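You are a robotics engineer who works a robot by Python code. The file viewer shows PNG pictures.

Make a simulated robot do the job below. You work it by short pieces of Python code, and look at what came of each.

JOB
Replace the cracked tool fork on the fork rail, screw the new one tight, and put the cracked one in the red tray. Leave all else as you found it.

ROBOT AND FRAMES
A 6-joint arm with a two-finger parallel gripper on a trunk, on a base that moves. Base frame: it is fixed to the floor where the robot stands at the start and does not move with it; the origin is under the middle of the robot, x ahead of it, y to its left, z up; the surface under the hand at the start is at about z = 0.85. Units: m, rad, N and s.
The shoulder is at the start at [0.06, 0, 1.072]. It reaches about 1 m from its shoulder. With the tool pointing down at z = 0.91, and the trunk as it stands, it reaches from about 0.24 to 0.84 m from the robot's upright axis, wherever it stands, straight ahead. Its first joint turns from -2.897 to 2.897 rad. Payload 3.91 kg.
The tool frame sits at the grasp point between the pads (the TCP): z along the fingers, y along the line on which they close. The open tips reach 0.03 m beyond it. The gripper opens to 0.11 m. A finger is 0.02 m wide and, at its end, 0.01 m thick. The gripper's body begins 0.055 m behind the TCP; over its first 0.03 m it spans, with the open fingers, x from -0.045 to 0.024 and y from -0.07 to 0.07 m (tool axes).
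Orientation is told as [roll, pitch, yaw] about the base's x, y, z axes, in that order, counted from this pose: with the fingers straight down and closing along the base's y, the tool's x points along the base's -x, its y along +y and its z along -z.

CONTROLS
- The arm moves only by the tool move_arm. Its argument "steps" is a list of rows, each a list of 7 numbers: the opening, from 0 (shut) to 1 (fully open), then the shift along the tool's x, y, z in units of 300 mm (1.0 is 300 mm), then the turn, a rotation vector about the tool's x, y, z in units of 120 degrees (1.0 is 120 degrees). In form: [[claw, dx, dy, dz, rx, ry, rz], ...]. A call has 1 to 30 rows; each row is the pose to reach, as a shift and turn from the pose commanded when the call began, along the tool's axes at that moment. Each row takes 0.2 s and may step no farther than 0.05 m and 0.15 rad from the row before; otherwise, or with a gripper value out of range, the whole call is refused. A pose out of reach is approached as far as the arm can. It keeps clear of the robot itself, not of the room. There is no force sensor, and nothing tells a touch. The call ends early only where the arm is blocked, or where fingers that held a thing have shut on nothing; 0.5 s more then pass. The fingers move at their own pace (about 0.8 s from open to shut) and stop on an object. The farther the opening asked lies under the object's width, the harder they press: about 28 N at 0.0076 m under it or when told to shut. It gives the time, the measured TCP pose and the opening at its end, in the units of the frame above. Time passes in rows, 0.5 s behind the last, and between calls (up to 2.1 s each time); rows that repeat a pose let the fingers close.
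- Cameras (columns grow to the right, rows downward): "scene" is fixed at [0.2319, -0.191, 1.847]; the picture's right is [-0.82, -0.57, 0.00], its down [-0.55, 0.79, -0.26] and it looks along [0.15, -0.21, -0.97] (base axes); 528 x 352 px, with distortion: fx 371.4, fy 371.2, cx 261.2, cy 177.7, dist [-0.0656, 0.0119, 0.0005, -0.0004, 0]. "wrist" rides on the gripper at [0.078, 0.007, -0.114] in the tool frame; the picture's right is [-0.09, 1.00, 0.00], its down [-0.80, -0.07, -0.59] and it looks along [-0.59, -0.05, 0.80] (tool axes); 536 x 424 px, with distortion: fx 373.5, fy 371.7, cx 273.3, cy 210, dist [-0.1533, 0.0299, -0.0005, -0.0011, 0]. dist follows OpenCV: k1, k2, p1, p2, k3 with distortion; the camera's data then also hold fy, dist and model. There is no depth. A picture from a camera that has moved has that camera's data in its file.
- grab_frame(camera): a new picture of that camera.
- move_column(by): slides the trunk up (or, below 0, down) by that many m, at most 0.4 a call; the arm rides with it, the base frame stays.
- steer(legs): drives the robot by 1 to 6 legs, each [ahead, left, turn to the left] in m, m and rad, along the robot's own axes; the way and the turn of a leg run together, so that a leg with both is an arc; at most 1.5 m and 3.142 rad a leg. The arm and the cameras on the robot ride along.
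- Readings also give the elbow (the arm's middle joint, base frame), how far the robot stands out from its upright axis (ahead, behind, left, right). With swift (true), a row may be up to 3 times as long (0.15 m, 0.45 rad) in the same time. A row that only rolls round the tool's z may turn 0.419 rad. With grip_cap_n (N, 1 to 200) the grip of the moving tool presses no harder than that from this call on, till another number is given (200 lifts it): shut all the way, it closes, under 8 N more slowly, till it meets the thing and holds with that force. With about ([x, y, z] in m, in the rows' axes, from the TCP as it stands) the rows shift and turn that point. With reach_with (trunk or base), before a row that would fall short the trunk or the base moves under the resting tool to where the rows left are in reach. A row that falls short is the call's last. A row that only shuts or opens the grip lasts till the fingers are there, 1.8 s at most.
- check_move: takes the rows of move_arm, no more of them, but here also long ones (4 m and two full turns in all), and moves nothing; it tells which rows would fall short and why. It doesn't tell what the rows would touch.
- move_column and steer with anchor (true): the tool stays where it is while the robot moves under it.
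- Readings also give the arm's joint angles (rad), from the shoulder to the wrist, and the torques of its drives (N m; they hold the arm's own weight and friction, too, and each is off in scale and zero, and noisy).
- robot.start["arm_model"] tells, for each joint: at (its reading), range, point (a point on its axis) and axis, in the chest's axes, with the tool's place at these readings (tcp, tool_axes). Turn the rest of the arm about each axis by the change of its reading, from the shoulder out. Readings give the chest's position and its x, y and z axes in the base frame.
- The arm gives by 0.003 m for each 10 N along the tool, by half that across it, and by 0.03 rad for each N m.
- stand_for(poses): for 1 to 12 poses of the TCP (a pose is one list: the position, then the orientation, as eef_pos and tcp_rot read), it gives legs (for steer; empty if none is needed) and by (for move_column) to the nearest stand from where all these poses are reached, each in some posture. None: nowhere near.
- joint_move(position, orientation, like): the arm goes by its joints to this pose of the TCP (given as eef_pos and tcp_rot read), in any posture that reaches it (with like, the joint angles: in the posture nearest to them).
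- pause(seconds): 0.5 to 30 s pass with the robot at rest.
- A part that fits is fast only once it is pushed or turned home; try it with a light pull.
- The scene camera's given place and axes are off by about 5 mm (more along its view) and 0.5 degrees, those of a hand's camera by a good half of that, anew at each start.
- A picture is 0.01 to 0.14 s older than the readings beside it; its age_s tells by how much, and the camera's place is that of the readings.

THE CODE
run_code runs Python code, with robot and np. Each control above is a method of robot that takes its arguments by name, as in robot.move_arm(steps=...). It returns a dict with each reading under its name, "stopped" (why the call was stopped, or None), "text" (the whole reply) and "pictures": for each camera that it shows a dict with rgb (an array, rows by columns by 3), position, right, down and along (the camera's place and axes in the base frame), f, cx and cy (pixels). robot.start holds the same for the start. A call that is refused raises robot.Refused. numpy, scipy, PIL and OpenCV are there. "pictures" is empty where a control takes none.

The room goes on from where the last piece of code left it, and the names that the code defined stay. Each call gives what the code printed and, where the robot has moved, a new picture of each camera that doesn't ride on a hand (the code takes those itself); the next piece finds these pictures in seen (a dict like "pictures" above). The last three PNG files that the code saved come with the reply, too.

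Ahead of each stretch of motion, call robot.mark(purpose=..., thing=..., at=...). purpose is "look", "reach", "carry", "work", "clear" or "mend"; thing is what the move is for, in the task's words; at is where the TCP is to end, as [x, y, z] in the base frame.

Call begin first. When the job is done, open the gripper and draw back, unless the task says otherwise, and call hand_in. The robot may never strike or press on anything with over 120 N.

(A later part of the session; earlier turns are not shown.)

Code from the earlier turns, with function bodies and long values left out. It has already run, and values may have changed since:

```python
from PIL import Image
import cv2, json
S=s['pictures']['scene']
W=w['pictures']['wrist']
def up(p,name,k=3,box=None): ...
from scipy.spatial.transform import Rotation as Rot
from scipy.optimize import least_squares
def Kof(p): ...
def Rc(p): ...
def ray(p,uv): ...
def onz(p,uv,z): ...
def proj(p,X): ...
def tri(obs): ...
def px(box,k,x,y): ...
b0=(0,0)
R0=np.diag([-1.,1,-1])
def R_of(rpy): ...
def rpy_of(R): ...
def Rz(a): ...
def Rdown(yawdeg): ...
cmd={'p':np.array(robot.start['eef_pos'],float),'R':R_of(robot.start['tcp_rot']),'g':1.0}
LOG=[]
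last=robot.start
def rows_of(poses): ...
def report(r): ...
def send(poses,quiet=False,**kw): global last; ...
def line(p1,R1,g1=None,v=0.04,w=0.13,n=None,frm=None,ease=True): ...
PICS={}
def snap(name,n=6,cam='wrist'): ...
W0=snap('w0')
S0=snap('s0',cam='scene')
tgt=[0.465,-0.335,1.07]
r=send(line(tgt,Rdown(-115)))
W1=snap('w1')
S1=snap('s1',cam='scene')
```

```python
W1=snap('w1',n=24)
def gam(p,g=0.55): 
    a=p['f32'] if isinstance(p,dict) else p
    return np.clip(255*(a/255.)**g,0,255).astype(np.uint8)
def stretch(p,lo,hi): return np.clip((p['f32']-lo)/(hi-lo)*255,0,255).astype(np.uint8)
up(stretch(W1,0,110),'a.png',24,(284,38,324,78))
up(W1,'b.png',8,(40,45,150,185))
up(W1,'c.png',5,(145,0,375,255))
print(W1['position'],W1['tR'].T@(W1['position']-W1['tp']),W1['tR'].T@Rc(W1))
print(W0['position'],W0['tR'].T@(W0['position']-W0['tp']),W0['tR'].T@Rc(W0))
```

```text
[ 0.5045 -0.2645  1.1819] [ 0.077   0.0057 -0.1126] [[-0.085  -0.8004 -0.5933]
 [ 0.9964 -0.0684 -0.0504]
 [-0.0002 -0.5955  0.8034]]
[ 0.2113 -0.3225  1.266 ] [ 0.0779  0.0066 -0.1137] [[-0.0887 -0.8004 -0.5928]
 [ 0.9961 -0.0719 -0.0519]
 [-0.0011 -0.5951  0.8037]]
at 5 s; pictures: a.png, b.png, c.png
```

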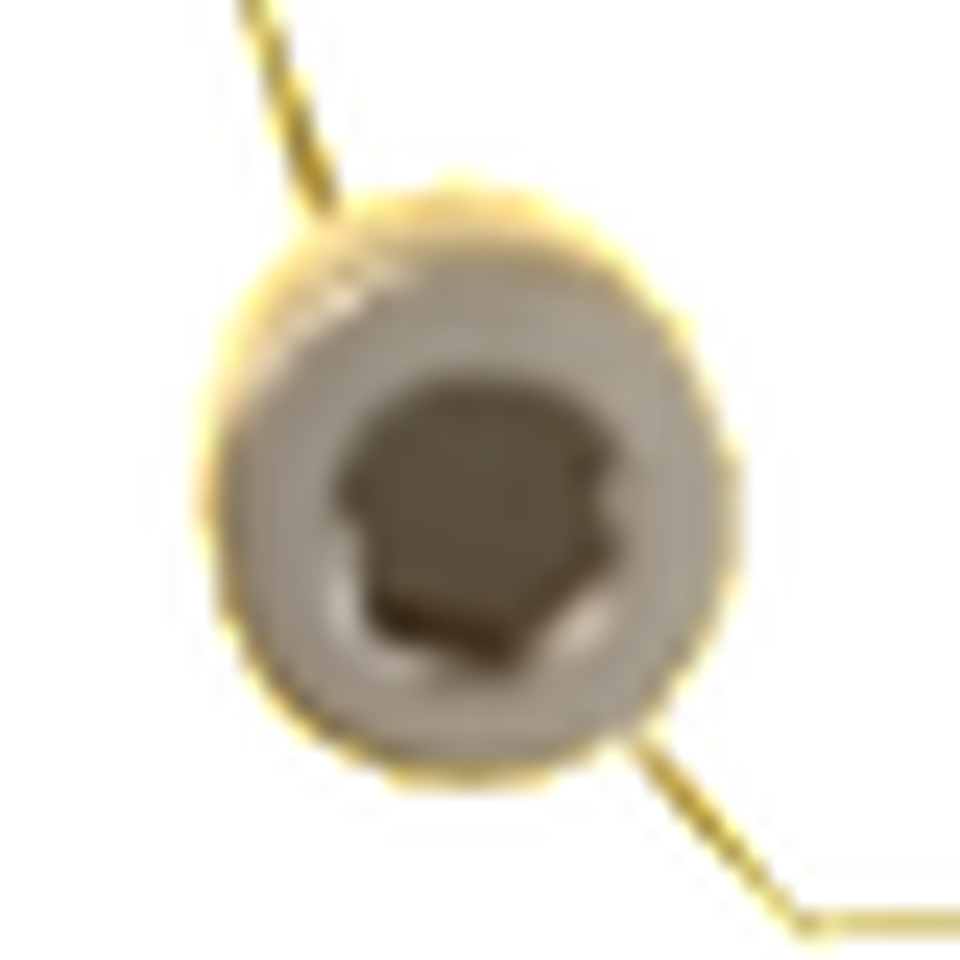

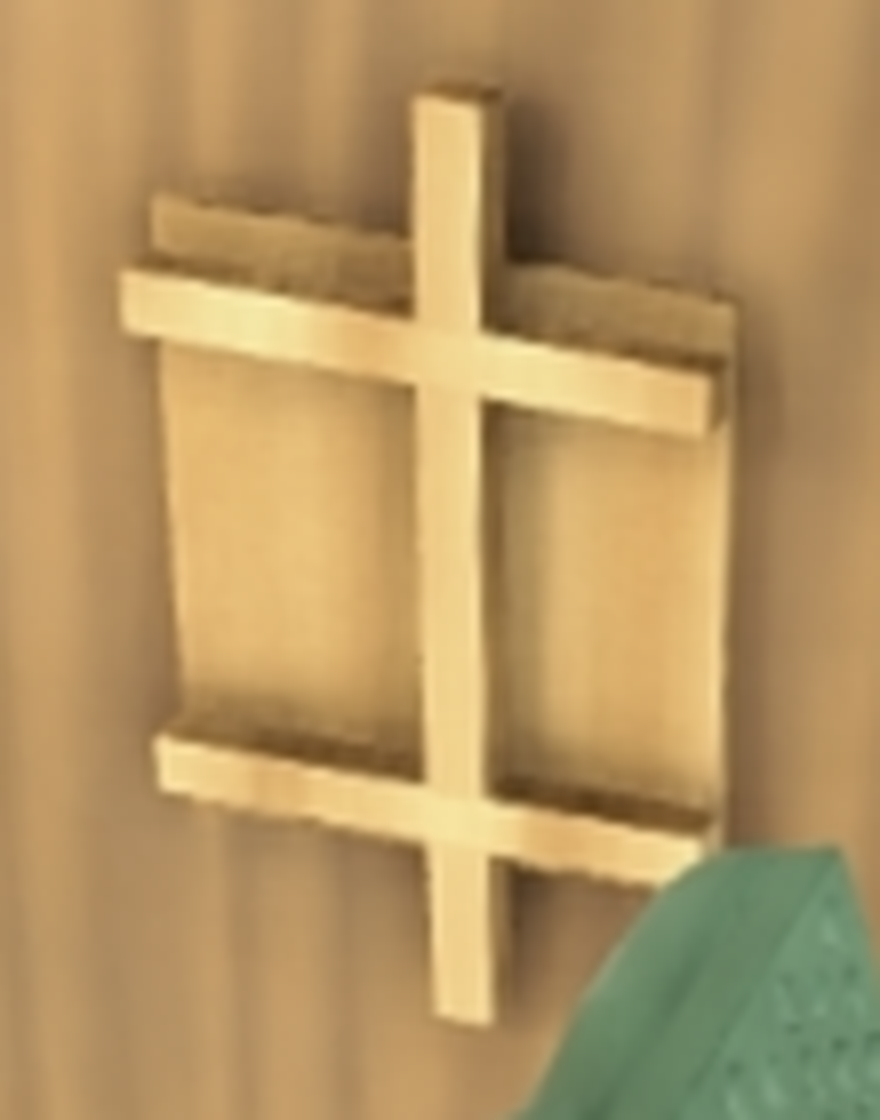

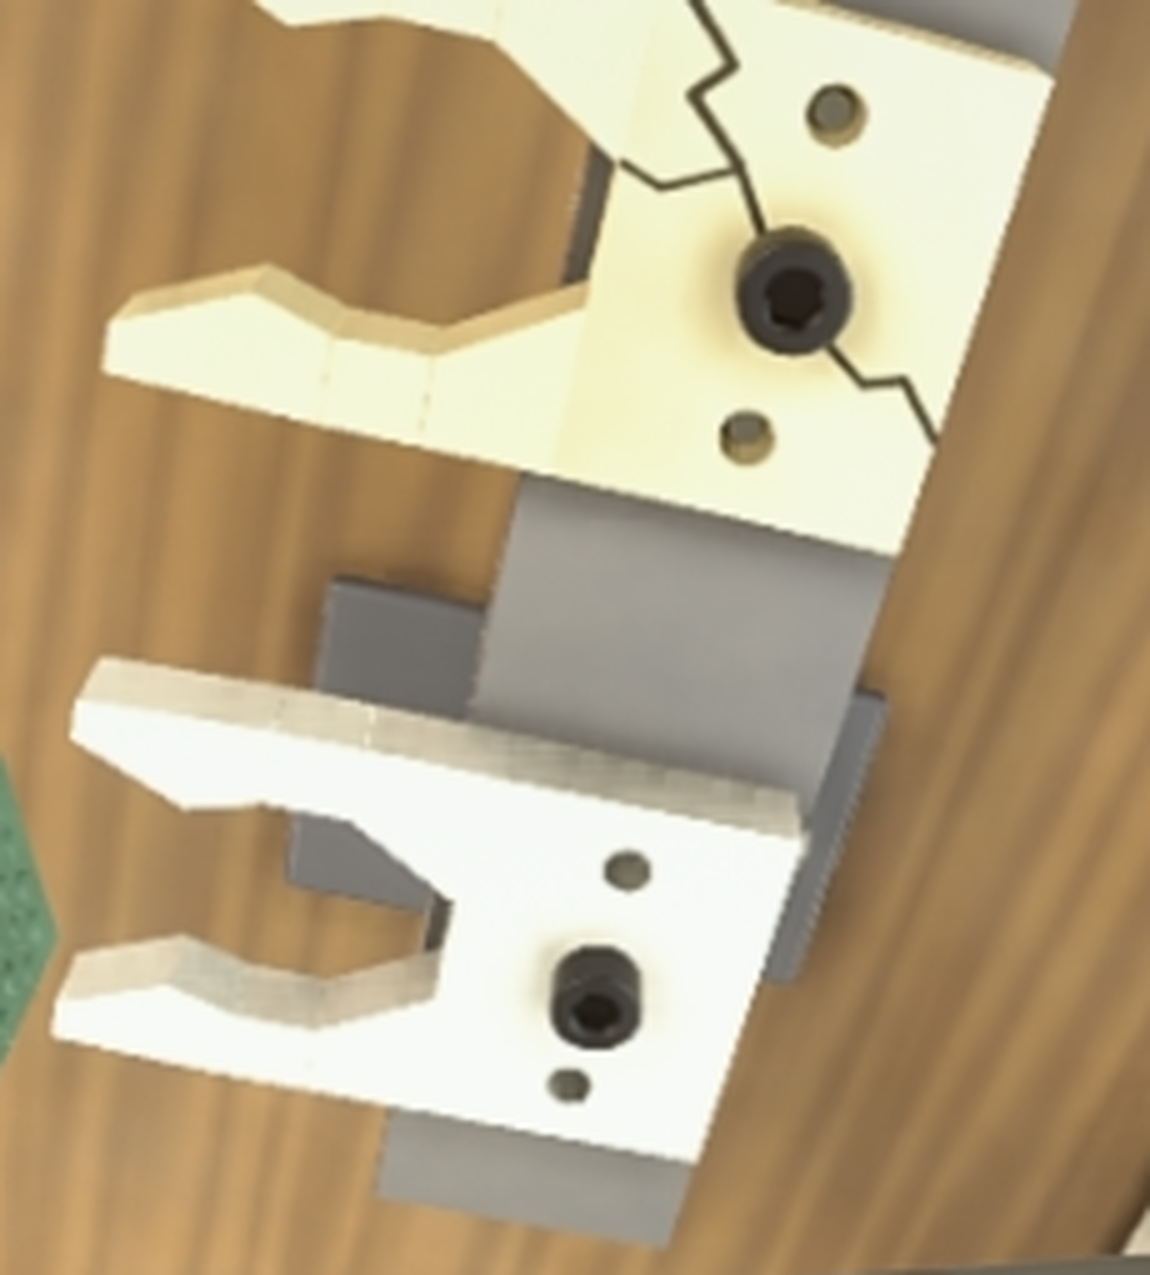

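```python
A0=lambda x,y:px((150,70),6,x,y); A1=lambda x,y:px((145,0),5,x,y)
F={'r_screw':(A0(435,832),A1(596,1014)),'r_hR':(A0(344,747),A1(568,1085)),'r_hL':(A0(534,863),A1(627,870)),
'r_bR':(A0(228,800),A1(696,1164)),'r_bL':(A0(511,969),A1(803,838)),'r_tR':(A0(585,345),None),
'm_screw':(A0(899,1108),A1(794,301)),'m_hR':(A0(817,1033),A1(746,437)),'m_bR':(A0(702,1078),A1(898,556)),
'r_n1':(A0(481,692),A1(435,996)),'r_n2':(A0(564,741),A1(452,902)),'r_tL':(A0(866,590),A1(78,701)),'m_tR':(A0(1079,731),A1(103,370)),
'rail_b':(A0(77,673),A1(668,1249)),'rail_f':(A0(230,465),A1(379,1194)),'foot_fL':(A0(672,322),A1(332,582)),'foot_fR':(A0(388,110),A1(287,878))}
P={}
for k,(a,b) in F.items():
    if b is None: continue
    X,e=tri([(W0,a),(W1,b)]);P[k]=X;print(k,X,e)
for a,b in [('r_hR','r_hL'),('r_bR','r_bL'),('r_screw','m_screw'),('r_bL','r_tL'),('rail_b','rail_f'),('r_bR','m_bR')]:
    d=P[b]-P[a];print(a,b,np.linalg.norm(d),np.degrees(np.arctan2(d[1],d[0])))
B0=lambda x,y:px((230,0),7,x,y);B1=lambda x,y:px((40,45),8,x,y)
print(tri([(W0,B0(846,499)),(W1,B1(414,95))]),tri([(W0,B0(815,535)),(W1,B1(480,104))]),tri([(W0,B0(901,228)),(W1,B1(154,195))]))
```

```text
r_screw [ 0.4229 -0.3915  0.9699] [array([ 0.17, -0.11]), array([0.19, 0.21])]
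r_hR [ 0.4097 -0.4052  0.9624] [array([ 0.25, -0.16]), array([0.26, 0.28])]
r_hL [ 0.4362 -0.3774  0.9625] [array([ 0.28, -0.17]), array([0.34, 0.36])]
r_bR [ 0.4187 -0.4273  0.9626] [array([-0.23,  0.16]), array([-0.24, -0.27])]
r_bL [ 0.4593 -0.3849  0.9623] [array([ 0.22, -0.14]), array([0.28, 0.3 ])]
m_screw [ 0.492  -0.3186  0.9699] [array([ 0.11, -0.05]), array([0.16, 0.18])]
m_hR [ 0.479  -0.3322  0.9624] [array([ 0.26, -0.12]), array([0.35, 0.38])]
m_bR [ 0.4881 -0.3543  0.9627] [array([-0.06,  0.03]), array([-0.08, -0.09])]
r_n1 [ 0.4015 -0.3814  0.9622] [array([-0.12,  0.07]), array([-0.13, -0.14])]
r_n2 [ 0.4123 -0.3694  0.962 ] [array([-0.13,  0.07]), array([-0.15, -0.15])]
r_tL [ 0.3876 -0.3185  0.9631] [array([ 0.03, -0.01]), array([0.03, 0.03])]
m_tR [ 0.4176 -0.2857  0.9624] [array([-0.34,  0.09]), array([-0.43, -0.41])]
rail_b [ 0.4    -0.452   0.9484] [array([-0.16,  0.12]), array([-0.16, -0.18])]
rail_f [ 0.3643 -0.4176  0.948 ] [array([-0.31,  0.19]), array([-0.29, -0.3 ])]
foot_fL [ 0.3866 -0.3512  0.854 ] [array([ 0.26, -0.1 ]), array([0.25, 0.25])]
foot_fR [ 0.3395 -0.4003  0.8514] [array([ 0.01, -0.01]), array([0.01, 0.01])]
r_hR r_hL 0.0383498070823569 46.40397710120126
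r_bR r_bL 0.0586327124546728 46.21048204793659
r_screw m_screw 0.10045488661741288 46.53866298191777
r_bL r_tL 0.09779802334395957 137.206546611969
rail_b rail_f 0.049600010188644586 136.0227397002474
r_bR m_bR 0.10070533996476032 46.452213159568636
(array([ 0.3307, -0.2486,  0.8593]), [array([-0.05,  0.01]), array([-0.05, -0.04])]) (array([ 0.3362, -0.2534,  0.8591]), [array([-0.1 ,  0.02]), array([-0.1 , -0.09])]) (array([ 0.2917, -0.239 ,  0.851 ]), [array([-0.04,  0.01]), array([-0.03, -0.03])])
at 5 s; pictures: none, as the robot has not moved
```

```python
def ortho(p,c,half,res,ang=0,img=None,ex=None,ey=None):
    n=int(2*half/res); g=(np.arange(n)-(n-1)/2)*res
    if ex is None:
        ex=np.array([np.cos(ang),np.sin(ang),0]);ey=np.array([-np.sin(ang),np.cos(ang),0])
    X=np.array(c)+g[None,:,None]*ex-g[:,None,None]*ey
    uv=proj(p,X.reshape(-1,3)).reshape(n,n,2).astype(np.float32)
    return cv2.remap(p['f32'] if img is None else img,uv[...,0],uv[...,1],cv2.INTER_CUBIC)
def sv(a,name,lo=0,hi=255): Image.fromarray(np.clip((a-lo)/(hi-lo)*255,0,255).astype(np.uint8)).save(name)
def grid(a,res,step=0.001,lo=0,hi=255):
    a=np.clip((a-lo)/(hi-lo)*255,0,255).astype(np.uint8).copy();n=a.shape[0];o=a.copy()
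    for i in range(-200,201):
        x=int(round((n-1)/2+i*step/res))
        if 0<=x<n:
            col=(255,0,0) if i==0 else (0,255,255) if i%5 else (0,0,255)
            cv2.line(o,(x,0),(x,n),col,1);cv2.line(o,(0,x),(n,x),col,1)
    return cv2.addWeighted(a,.7,o,.3,0)
a=grid(ortho(W1,P['m_screw'],0.009,2.5e-5),2.5e-5,hi=110);b=grid(ortho(W1,P['r_screw'],0.009,2.5e-5),2.5e-5,hi=110)
sv(np.hstack([a,b]),'a.png')
sv(grid(ortho(S1,[0.22,-0.56,0.849],0.07,1.4e-4),1.4e-4,0.01),'b.png')
```

```text
at 5 s; pictures: a.png, b.png
```

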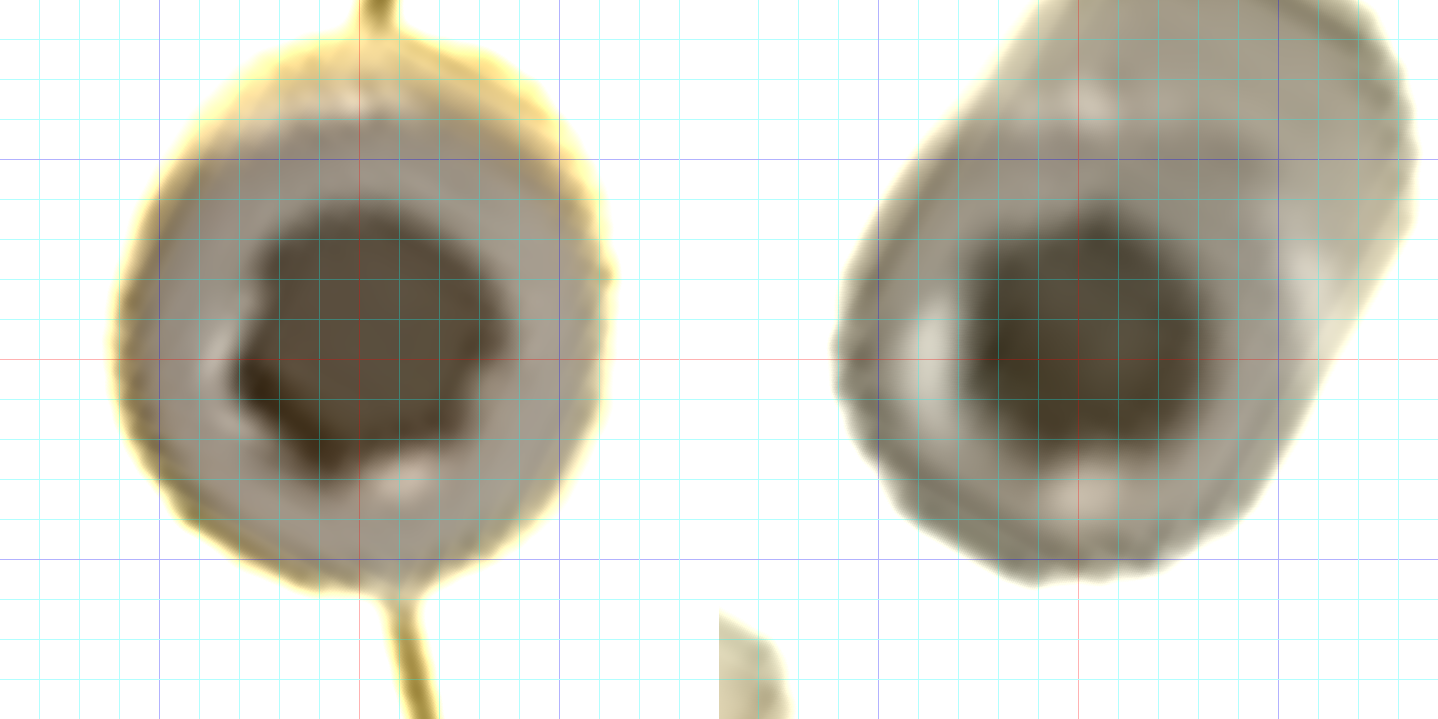

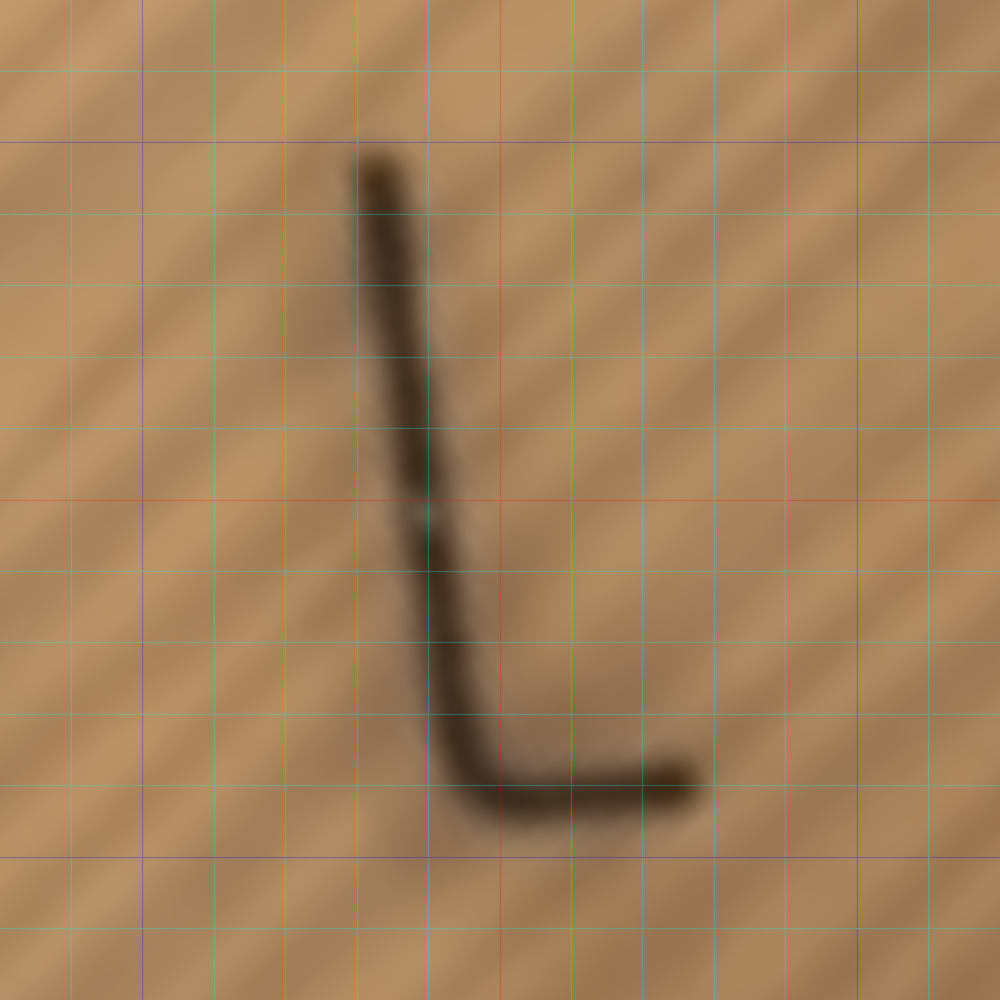

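```python
up(W0,'a.png',12,(85,135,175,225)); up(W0,'b.png',12,(390,115,480,205))
def chk(poses):
    r=robot.check_move(steps=rows_of(poses)); print(r['text'])
for y in (93,96,98):
    chk([(np.array([0.35,-0.43,1.07]),Rdown(-10),1),(np.array([0.21,-0.555,1.0]),Rdown(y),1),(np.array([0.21,-0.555,0.877]),Rdown(y),1)])
chk([(np.array([0.85,-0.11,0.885]),Rdown(-45),1)])
print(onz(S1,px(b0,3,80,436),0.86),onz(S1,px(b0,3,248,398),0.86),onz(S1,px(b0,3,267,586),0.86),onz(S1,px(b0,3,90,620),0.86))
print(proj(S1,[P['r_screw'],P['m_screw'],P['r_bR'],P['rail_b']])*3+1)
```

```text
would fall short: row 2, 3 (row 2: joint 6 at its end (1 is at the shoulder); short by 0.018 m and 0.471 rad; another posture of the arm reaches the last pose; with reach_with the robot looks for a place from which the rows are in reach)
would fall short: row 2, 3 (row 2: joint 6 at its end (1 is at the shoulder); short by 0.018 m and 0.436 rad; another posture of the arm reaches the last pose; with reach_with the robot looks for a place from which the rows are in reach)
would fall short: row 2, 3 (row 2: joint 6 at its end (1 is at the shoulder); short by 0.017 m and 0.401 rad; another posture of the arm reaches the last pose; with reach_with the robot looks for a place from which the rows are in reach)
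would fall short: row 1 (row 1: joint 3 at its end (1 is at the shoulder); short by 0.008 m and 0.017 rad; no clear posture reaches the last pose from here; it does with the base 0.1 m ahead and 0.0 to the left; it does with the tool turned by [0.0, -0.524, 0.0] rad about the base axes; with reach_with the robot looks for a place from which the rows are in reach)
[ 0.9968 -0.1019  0.86  ] [ 0.8848 -0.2254  0.86  ] [ 0.7449 -0.097   0.86  ] [0.8614 0.0232 0.86  ]
[[732.6728 488.6442]
 [612.566  512.6655]
 [761.912  460.4125]
 [797.0091 455.0359]]
at 5 s; pictures: scene, a.png, b.png
```

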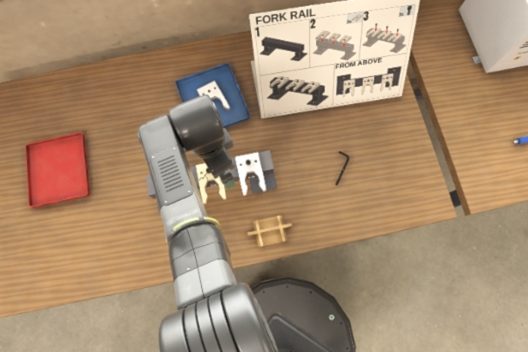

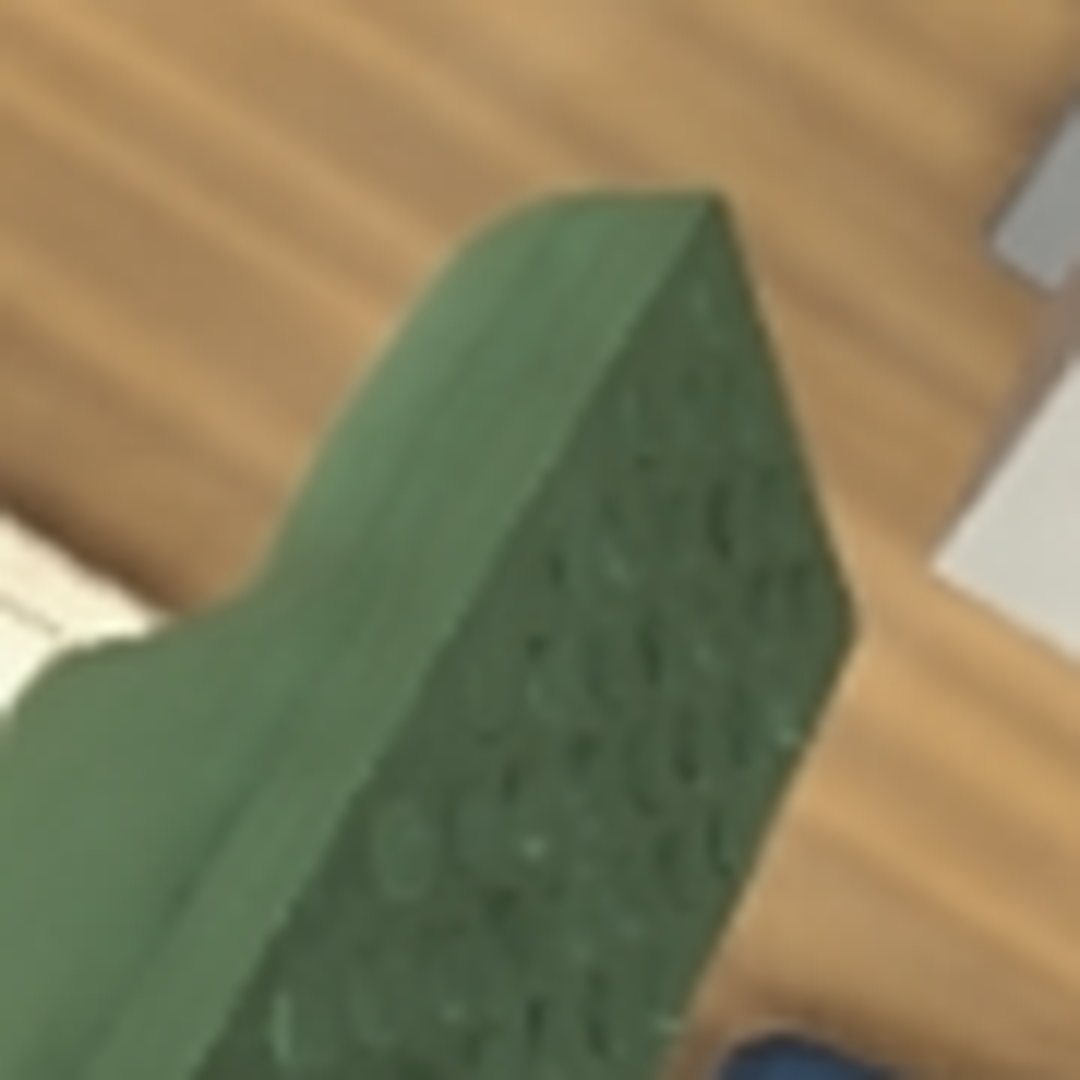

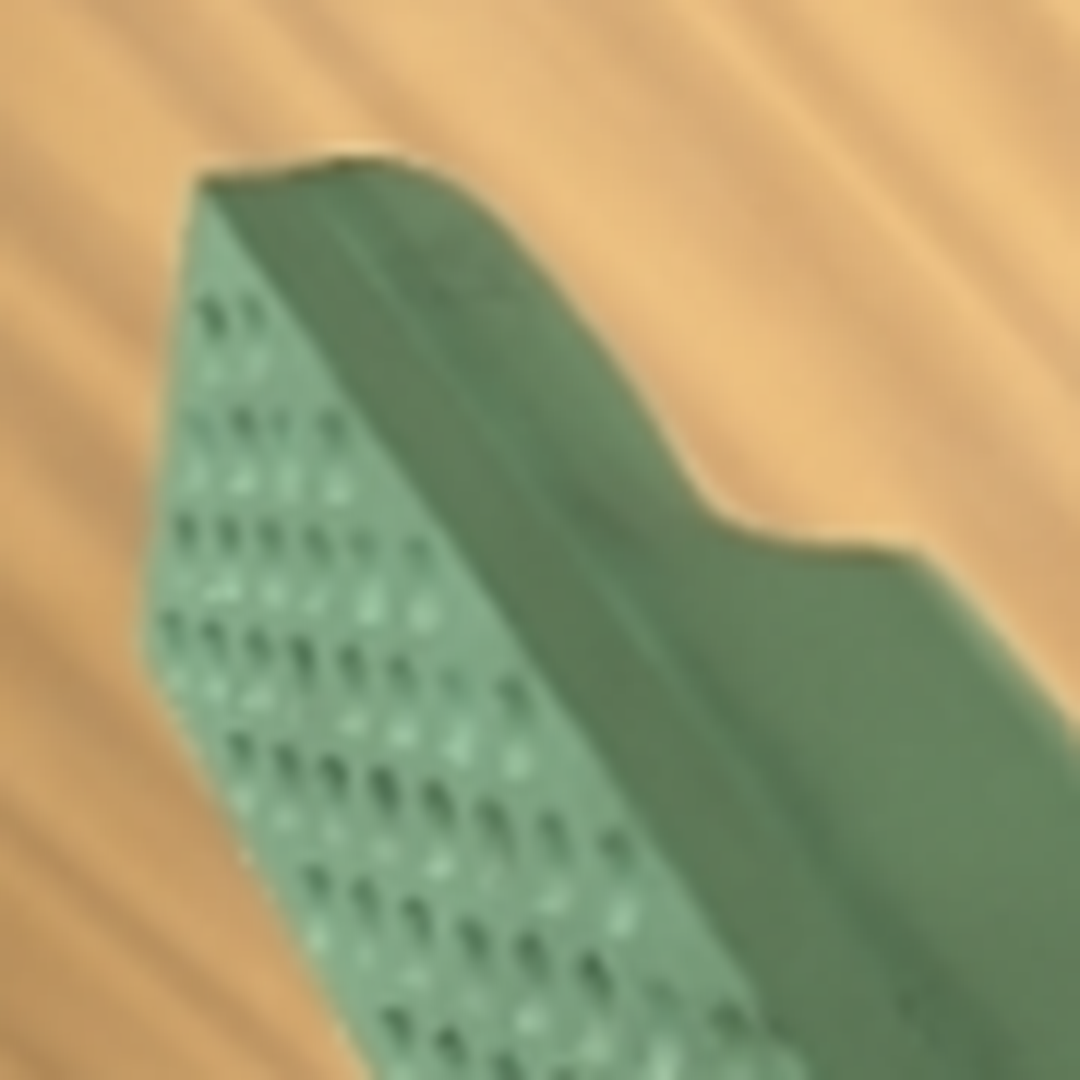

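```python
def rows_of(poses):
    out=[];prev=np.zeros(3)
    for p,R,g in poses:
        d=cmd['R'].T@(np.array(p)-cmd['p'])/0.3
        r=Rot.from_matrix(cmd['R'].T@R).as_rotvec();a=np.linalg.norm(r)
        ax=r/a if a>1e-9 else (prev/np.linalg.norm(prev) if np.linalg.norm(prev)>0 else np.array([0,0,1.]))
        r=min([ax*(a+2*np.pi*k) for k in(-1,0,1)],key=lambda x:np.linalg.norm(x-prev));prev=r
        out.append([float(np.clip(g,0,1))]+d.tolist()+(r/np.radians(120)).tolist())
    return out
for y in (88,92,95,98):
    chk([(np.array([0.35,-0.43,1.07]),Rdown(-10),1),(np.array([0.21,-0.555,1.0]),Rdown(y),1),(np.array([0.215,-0.55,0.877]),Rdown(y),1)])
CT=dict(W0); CT['position']=W0['tR'].T@(W0['position']-W0['tp']); M=W0['tR'].T@Rc(W0); CT['right'],CT['down'],CT['along']=M.T
tips={'Ln':px((85,135),12,720,188),'Lf':px((85,135),12,860,628),'Rn':px((390,115),12,197,176),'Rf':px((390,115),12,140,655))}
for k,uv in tips.items(): print(k,onz(CT,uv,0.03))
for a,b in(('Ln','Rn'),('Lf','Rf')):
    o,d1=ray(CT,tips[a]);o,d2=ray(CT,tips[b])
    t=np.linalg.lstsq(np.c_[-d1,d2],np.array([0,0.11,0]),rcond=None)[0]
    print(o+t[0]*d1,o+t[1]*d2)
# pad edges on the planes y=+-0.055
for s,box,pts in((-1,(85,135),[(720,188),(505,545),(190,1078),(860,628),(660,1078)]),(1,(390,115),[(197,176),(480,590),(760,1000),(140,655),(380,1078)])):
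    for q in pts:
        o,d=ray(CT,px(box,12,*q));print(s,o+d*(s*0.055-o[1])/d[1])
```

```text
Traceback (most recent call last):
  File "code10", line 14
    tips={'Ln':px((85,135),12,720,188),'Lf':px((85,135),12,860,628),'Rn':px((390,115),12,197,176),'Rf':px((390,115),12,140,655))}
                                                                                                                               ^
SyntaxError: closing parenthesis ')' does not match opening parenthesis '{'
at 5 s; pictures: none, as the robot has not moved
```

```python
def rows_of(poses):
    out=[];prev=np.zeros(3)
    for p,R,g in poses:
        d=cmd['R'].T@(np.array(p)-cmd['p'])/0.3
        r=Rot.from_matrix(cmd['R'].T@R).as_rotvec();a=np.linalg.norm(r)
        ax=r/a if a>1e-9 else (prev/np.linalg.norm(prev) if np.linalg.norm(prev)>0 else np.array([0,0,1.]))
        r=min([ax*(a+2*np.pi*k) for k in(-1,0,1)],key=lambda x:np.linalg.norm(x-prev));prev=r
        out.append([float(np.clip(g,0,1))]+d.tolist()+(r/np.radians(120)).tolist())
    return out
for y in (88,92,95,98):
    chk([(np.array([0.35,-0.43,1.07]),Rdown(-10),1),(np.array([0.21,-0.555,1.0]),Rdown(y),1),(np.array([0.215,-0.55,0.877]),Rdown(y),1)])
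CT=dict(W0); CT['position']=W0['tR'].T@(W0['position']-W0['tp']); M=W0['tR'].T@Rc(W0); CT['right'],CT['down'],CT['along']=M.T
tips={'Ln':px((85,135),12,720,188),'Lf':px((85,135),12,860,628),'Rn':px((390,115),12,197,176),'Rf':px((390,115),12,140,655)}
for k,uv in tips.items(): print(k,onz(CT,uv,0.03))
for a,b in(('Ln','Rn'),('Lf','Rf')):
    o,d1=ray(CT,tips[a]);o,d2=ray(CT,tips[b])
    t=np.linalg.lstsq(np.c_[-d1,d2],np.array([0,0.11,0]),rcond=None)[0]
    print(o+t[0]*d1,o+t[1]*d2)
for s,box,pts in((-1,(85,135),[(720,188),(505,545),(190,1078),(860,628),(660,1078)]),(1,(390,115),[(197,176),(480,590),(760,1000),(140,655),(380,1078)])):
    for q in pts:
        o,d=ray(CT,px(box,12,*q));print(s,o+d*(s*0.055-o[1])/d[1])
```

```text
every row is in reach
every row is in reach
every row is in reach
every row is in reach
Ln [ 0.0094 -0.0557  0.03  ]
Lf [-0.0099 -0.0556  0.03  ]
Rn [0.0094 0.057  0.03  ]
Rf [-0.0103  0.0569  0.03  ]
[ 0.011  -0.0542  0.0266] [0.011  0.0558 0.0266]
[-0.008  -0.0542  0.0269] [-0.0083  0.0558  0.0267]
-1 [ 0.0101 -0.055   0.0285]
-1 [ 0.0102 -0.055   0.004 ]
-1 [ 0.0104 -0.055  -0.0232]
-1 [-0.009  -0.055   0.0286]
-1 [-0.0093 -0.055   0.0012]
1 [0.0121 0.055  0.0243]
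1 [ 0.0119  0.055  -0.0038]
1 [ 0.0121  0.055  -0.0249]
1 [-0.0069  0.055   0.0245]
1 [-0.0064  0.055  -0.0027]
at 5 s; pictures: scene
```

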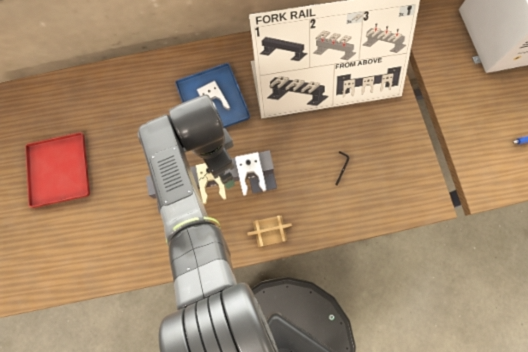

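```python
from scipy.interpolate import PchipInterpolator
cmd['yaw']=-115.
def path(wps,v=0.042,w=8.0,ease=0.25):
    # wps: rows x,y,z,yaw(deg),g ; tool straight down
    A=np.array([list(cmd['p'])+[cmd['yaw'],cmd['g']]]+[list(x) for x in wps],float)
    d=np.maximum(np.linalg.norm(np.diff(A[:,:3],axis=0),axis=1)/v,np.abs(np.diff(A[:,3]))/w)+1e-6
    f=PchipInterpolator(np.r_[0,np.cumsum(d)],A);T=np.linspace(0,d.sum(),600);B=f(T)
    s=np.r_[0,np.cumsum(np.maximum(np.linalg.norm(np.diff(B[:,:3],axis=0),axis=1)/v,np.abs(np.diff(B[:,3]))/w)+1e-9)]
    n=int(np.ceil(s[-1]+(1 if s[-1]>2 else 0)));st=np.ones(n)
    if n>2: st[0]=st[-1]=0.5
    B=f(np.interp(np.cumsum(st)/st.sum()*s[-1],s,T));B[-1]=A[-1]
    return B
def run(B,**kw):
    B=np.array(B,float)
    r=send([(b[:3],Rdown(b[3]),b[4]) for b in B],**kw);cmd['yaw']=float(B[-1,3]);return r
print('key tip',onz(W0,px(b0,2.5,94,86),0.849),'board',onz(S1,(258,118),0.846),onz(S1,(398,96),0.846))
tgt=[0.222,-0.560,0.935]
B=path([[0.29,-0.46,1.04,20,0.5],tgt+[97,0.3]]);print(len(B))
robot.mark(purpose='reach',thing='hex key',at=[0.22,-0.553,0.874])
run(B)
W2=snap('w2',12);up(W2,'a.png',2.5)
```

```text
key tip [ 0.2529 -0.588   0.849 ] board [ 0.4951 -0.5544  0.846 ] [ 0.1915 -0.8545  0.846 ]
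28
t 11.7 pos [0.2248, -0.5596, 0.9346] err mm [ 2.8  0.4 -0.4] rot err [-0.0022  0.0017 -0.002 ] w 0.0329 stopped None
   q [1.171, 0.892, 0.0, 1.26, -0.005, 0.988, -2.859] tau [-0.22, -26.02, -0.46, -6.14, -1.09, -0.03, -0.02]
at 12 s; pictures: scene, a.png
```

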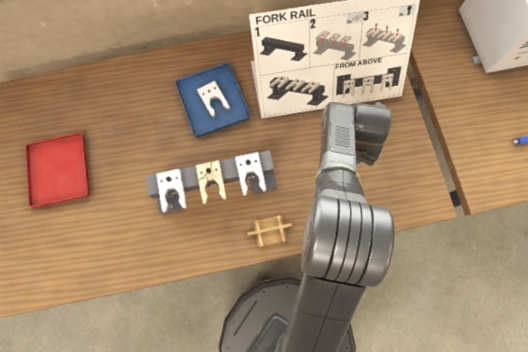

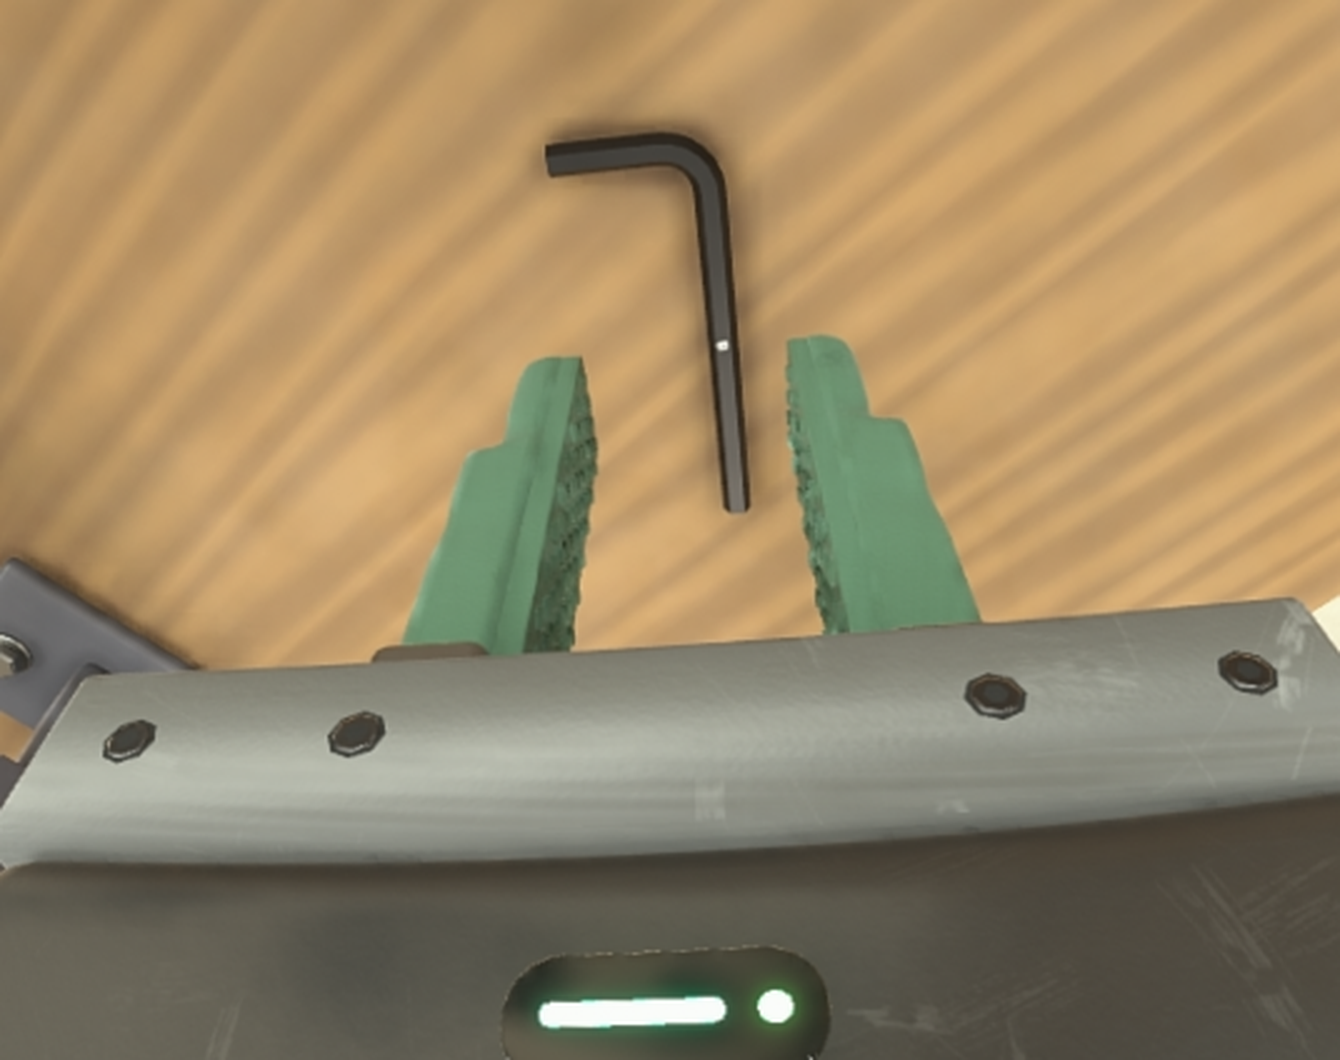

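```python
S2=snap('s2',cam='scene')
AM=robot.start['arm_model']
def fk(q):
    p=np.array(AM['tcp']);R=np.array(AM['tool_axes']).T
    for i in (6,5,4,3,1,0):
        a=np.array(AM['axis'][i]);a/=np.linalg.norm(a);Q=Rot.from_rotvec(a*(q[i]-AM['at'][i])).as_matrix();o=np.array(AM['point'][i])
        p=o+Q@(p-o);R=Q@R
    return p,R
for n in('w0','w1','w2'):
    p=PICS[n];f,Rf=fk(p['q']);print(n,(f-p['cp'])*1000,Rot.from_matrix(Rf@p['cR'].T).as_rotvec(),p['tR'].T@(p['position']-p['tp']),p['cR'].T@(p['position']-p['cp']),Rot.from_matrix(Rc(p)@(p['cR']@M).T).as_rotvec())
HE={'t':CT['position']+np.array([-0.0014,-0.0008,0]),'R':M.copy()}
def cam(p,pos=None,R=None):
    c=dict(p);pos=p['cp'] if pos is None else pos;R=p['cR'] if R is None else R
    c['position']=pos+R@HE['t'];c['right'],c['down'],c['along']=(R@HE['R']).T;return c
C0,C1,C2=cam(W0),cam(W1),cam(W2)
for k,(a,b) in F.items():
    if b is None: continue
    X,e=tri([(C0,a),(C1,b)]);P[k]=X;print(k,X,e)
a=ortho(C0,[0.235,-0.585,0.849],0.03,1e-4);b=ortho(C2,[0.235,-0.585,0.849],0.03,1e-4)
sv(np.hstack([grid(a,1e-4,0.005),grid(b,1e-4,0.005)]),'a.png')
up(gam(W2,0.7),'b.png',7,(205,40,325,215))
up(W2,'c.png',10,(0,215,90,300))
```

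```text
w0 [    0.7436     1.8908 -1070.5036] [-0.0013 -0.0005  0.0001] [ 0.0779  0.0066 -0.1137] [ 0.0779  0.0066 -0.1137] [0. 0. 0.]
w1 [   -0.3047     4.7581 -1071.1226] [-0.0012  0.0029  0.001 ] [ 0.077   0.0057 -0.1126] [ 0.0806  0.006  -0.1119] [0.0013 0.0037 0.0008]
w2 [    1.7528     3.2999 -1069.6294] [-0.004   0.0031 -0.0021] [ 0.0778  0.0074 -0.1139] [ 0.0775  0.0045 -0.1137] [-0.001  0.003 -0.001]
r_screw [ 0.4223 -0.3926  0.9737] [array([-0.94,  0.59]), array([-1.07, -1.14])]
r_hR [ 0.4093 -0.4061  0.9662] [array([-0.85,  0.54]), array([-0.91, -0.97])]
r_hL [ 0.4354 -0.3787  0.9663] [array([-0.83,  0.49]), array([-0.99, -1.04])]
r_bR [ 0.4182 -0.4279  0.9665] [array([-1.25,  0.91]), array([-1.37, -1.49])]
r_bL [ 0.4583 -0.3862  0.9662] [array([-0.84,  0.54]), array([-1.06, -1.13])]
m_screw [ 0.4906 -0.3207  0.9735] [array([-1.02,  0.45]), array([-1.48, -1.63])]
m_hR [ 0.4778 -0.3341  0.9662] [array([-0.87,  0.41]), array([-1.19, -1.29])]
m_bR [ 0.4868 -0.3559  0.9666] [array([-1.14,  0.65]), array([-1.59, -1.71])]
r_n1 [ 0.4012 -0.3827  0.966 ] [array([-1.28,  0.72]), array([-1.38, -1.42])]
r_n2 [ 0.4119 -0.3709  0.9658] [array([-1.3 ,  0.69]), array([-1.46, -1.49])]
r_tL [ 0.3873 -0.3206  0.9666] [array([-1.26,  0.43]), array([-1.43, -1.32])]
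m_tR [ 0.4169 -0.2881  0.9658] [array([-1.59,  0.4 ]), array([-2.04, -1.93])]
rail_b [ 0.3997 -0.4524  0.9524] [array([-1.17,  0.86]), array([-1.16, -1.28])]
rail_f [ 0.3644 -0.4185  0.9518] [array([-1.44,  0.87]), array([-1.33, -1.39])]
foot_fL [ 0.3866 -0.353   0.8582] [array([-0.84,  0.33]), array([-0.82, -0.81])]
foot_fR [ 0.3401 -0.4016  0.8557] [array([-1.07,  0.5 ]), array([-0.93, -0.91])]
at 12 s; pictures: a.png, b.png, c.png
```

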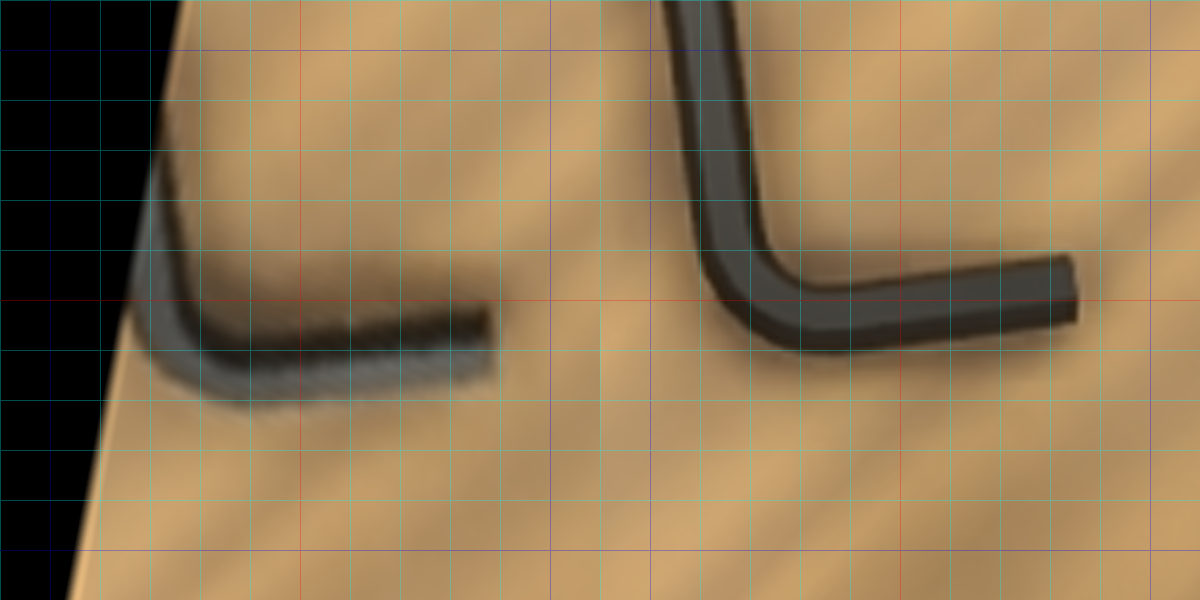

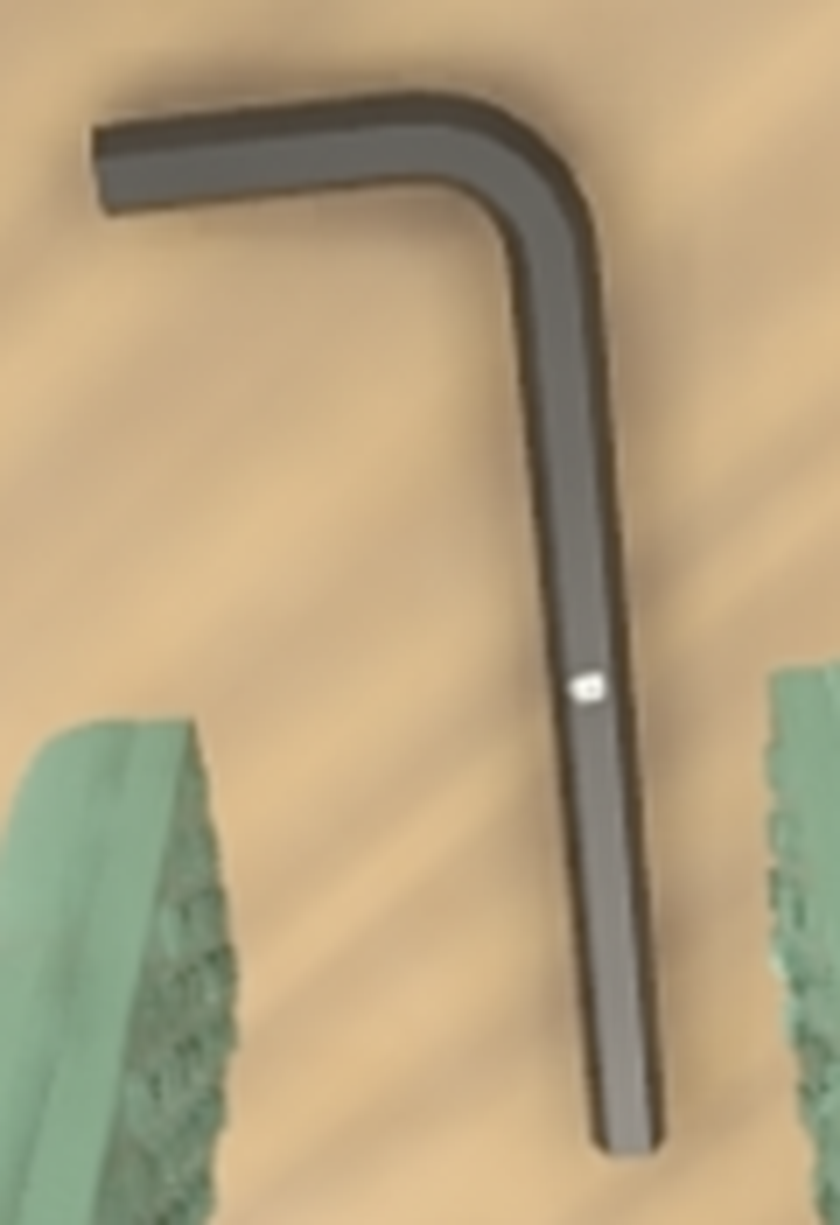

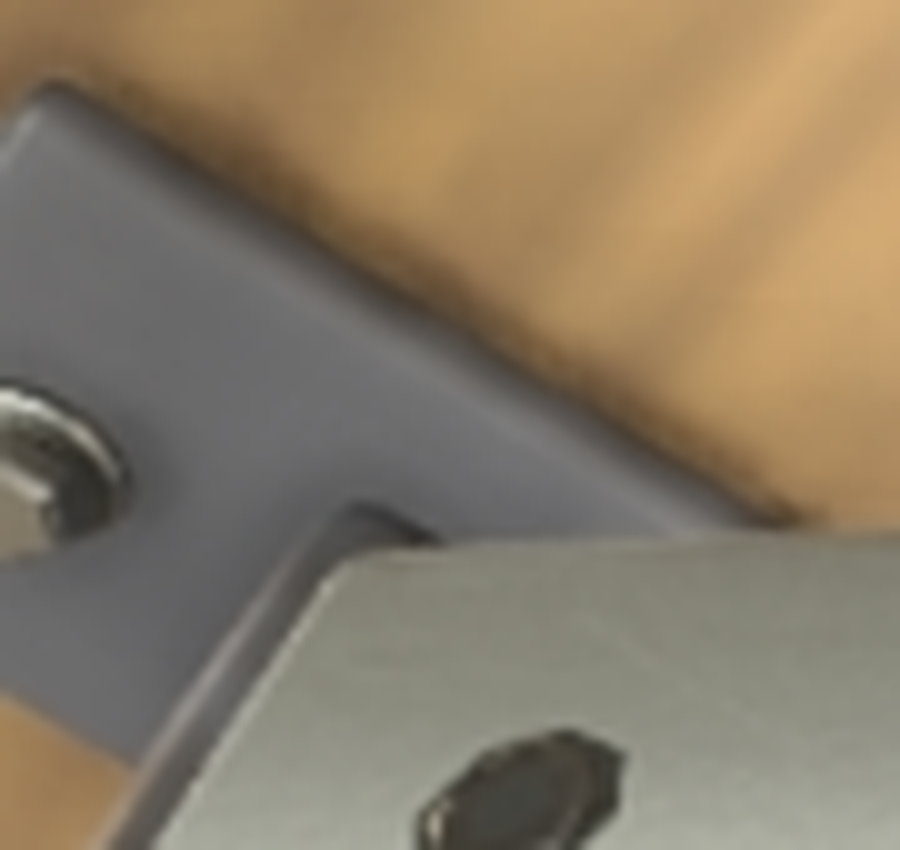

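```python
K2=lambda x,y:px((205,40),7,x,y)
for zt in(0.846,0.849,0.852):
    zc=zt+0.003;ztop=zt+0.006
    st=onz(C2,K2(99,183),ztop);s2=onz(C2,K2(400,152),ztop);l2=onz(C2,K2(556,290),ztop);lt=onz(C2,K2(629,1157),ztop)
    L=(lt-l2)/np.linalg.norm(lt-l2);Sd=np.cross(L,[0,0,1])
    print(zt,'L ang',np.degrees(np.arctan2(L[1],L[0])),'long',(lt-(st+s2)/2)@L,'short',(st-l2)@Sd,'corner',l2+L*(((st+s2)/2-l2)@L),'width',(onz(C2,K2(512,300),zc)-onz(C2,K2(603,292),zc))@Sd, 'sang',np.degrees(np.arctan2(*(st-s2)[1::-1])))
OBS={k:[('w0',a),('w1',b)] for k,(a,b) in F.items() if b is not None and k not in('foot_fL','r_tL','m_tR')}
OBS['foot_fR'].append(('w2',px((0,215),10,45,105)))
OBS['ktip']=[('w0',proj(C0,[0.235+(492-299.5)*1e-4,-0.585-(357-299.5)*1e-4,0.849])[0]),('w2',K2(99,183))]
OBS['wd1']=[('w0',B0(846,499)),('w1',B1(414,95))];OBS['wd2']=[('w0',B0(815,535)),('w1',B1(480,104))]
OBS['wd3']=[('w0',B0(201,20)),('w1',B1(495,1027))];OBS['wd4']=[('w0',B0(901,228)),('w1',B1(154,195))]
def BA(OBS,views,sp=0.001,sr=0.002):
    ks=list(OBS);X0=[tri([(cam(PICS[v]),uv) for v,uv in OBS[k]])[0] for k in ks]
    pri={}
    for v in views:
        p=PICS[v];f,Rf=fk(p['q']);f=f+np.array([0,0,1.0705])
        Rcam=Rc(p)@M.T;pc=p['position']-Rcam@CT['position']
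        pri[v]=((f+p['tp']+pc+p['cp'])/4,Rot.from_matrix([Rf,p['tR'],Rcam,p['cR']]).mean().as_matrix())
    def un(x):
        ht=CT['position']+x[:3];hR=M@Rot.from_rotvec(x[3:6]).as_matrix();C={};T={}
        for i,v in enumerate(views):
            d=x[7+6*i:13+6*i];R=Rot.from_rotvec(d[3:]).as_matrix()@pri[v][1];c=dict(PICS[v]);T[v]=(pri[v][0]+d[:3],R)
            c['position']=T[v][0]+R@ht;c['right'],c['down'],c['along']=(R@hR).T;C[v]=c
        ct=dict(CT);ct['position']=ht;ct['right'],ct['down'],ct['along']=hR.T
        return C,T,ct,x[7+6*len(views):].reshape(-1,3)
    def res(x):
        C,T,ct,X=un(x);r=[x[:3]/0.003,x[3:6]/0.004]
        for i in range(len(views)): d=x[7+6*i:13+6*i];r+=[d[:3]/sp,d[3:]/sr]
        for k,Xk in zip(ks,X):
            for v,uv in OBS[k]: r.append((proj(C[v],Xk)[0]-uv)/0.35)
        h=0.0095+x[6]
        for k,Xk in dict(Ln=[h,-.055,.03],Lf=[-h,-.055,.03],Rn=[h,.055,.03],Rf=[-h,.055,.03]).items(): r.append((proj(ct,Xk)[0]-tips[k])/0.5)
        return np.concatenate(r)
    s=least_squares(res,np.r_[np.zeros(7+6*len(views)),np.ravel(X0)],x_scale=0.001,loss='soft_l1')
    C,T,ct,X=un(s.x);print('he',s.x[:7],'cost',s.cost)
    for v in views: print(v,'tcp-cmd mm',(T[v][0]-PICS[v]['cp'])*1000,Rot.from_matrix(T[v][1]@PICS[v]['cR'].T).as_rotvec())
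    return C,T,ct,dict(zip(ks,X))
CB,TB,CTB,XB=BA(OBS,['w0','w1','w2'])
for k,v in XB.items():print(k,v)
print(np.linalg.norm(XB['m_screw']-XB['r_screw']),np.linalg.norm(XB['m_hR']-XB['r_hR']))
```

```text
0.846 L ang 97.55939093332154 long 0.09319309401990201 short 0.03301577395390891 corner [ 0.2192 -0.5881  0.852 ] width 0.007017355016926043 sang 7.244394506314905
0.849 L ang 97.55939093332152 long 0.09177174535665995 short 0.032512228850392275 corner [ 0.2193 -0.5888  0.855 ] width 0.00691193656399277 sang 7.244394506314847
0.852 L ang 97.55939093332152 long 0.09035039669341786 short 0.032008683746875585 corner [ 0.2194 -0.5896  0.858 ] width 0.006806518111059466 sang 7.244394506314812
he [-0.0012 -0.0012  0.0034 -0.0017  0.0026 -0.0006  0.    ] cost 269.5482691517485
w0 tcp-cmd mm [-0.7303 -0.2386  0.5275] [-0.0029 -0.0009 -0.    ]
w1 tcp-cmd mm [ 0.1189  2.2529 -0.1482] [ 0.0008  0.0024 -0.0024]
w2 tcp-cmd mm [  3.2783 127.7401 -68.7116] [-0.0021  0.0506  0.0809]
r_screw [ 0.4223 -0.3919  0.9703]
r_hR [ 0.4092 -0.4054  0.9628]
r_hL [ 0.4354 -0.3779  0.9629]
r_bR [ 0.4182 -0.4275  0.9632]
r_bL [ 0.4583 -0.3854  0.9628]
m_screw [ 0.4908 -0.3197  0.9702]
m_hR [ 0.4779 -0.3331  0.9628]
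m_bR [ 0.487  -0.3552  0.9632]
r_n1 [ 0.4011 -0.3821  0.9626]
r_n2 [ 0.4118 -0.3702  0.9623]
rail_b [ 0.3996 -0.4519  0.9492]
rail_f [ 0.3642 -0.4179  0.9485]
foot_fR [ 0.3404 -0.4008  0.8539]
ktip [ 0.241  -0.508   0.9762]
wd1 [ 0.3311 -0.2506  0.8597]
wd2 [ 0.3366 -0.2554  0.8595]
wd3 [ 0.2546 -0.3421  0.8596]
wd4 [ 0.2924 -0.2411  0.8512]
0.09955684162579502 0.09976392768079018
at 12 s; pictures: none, as the robot has not moved
```

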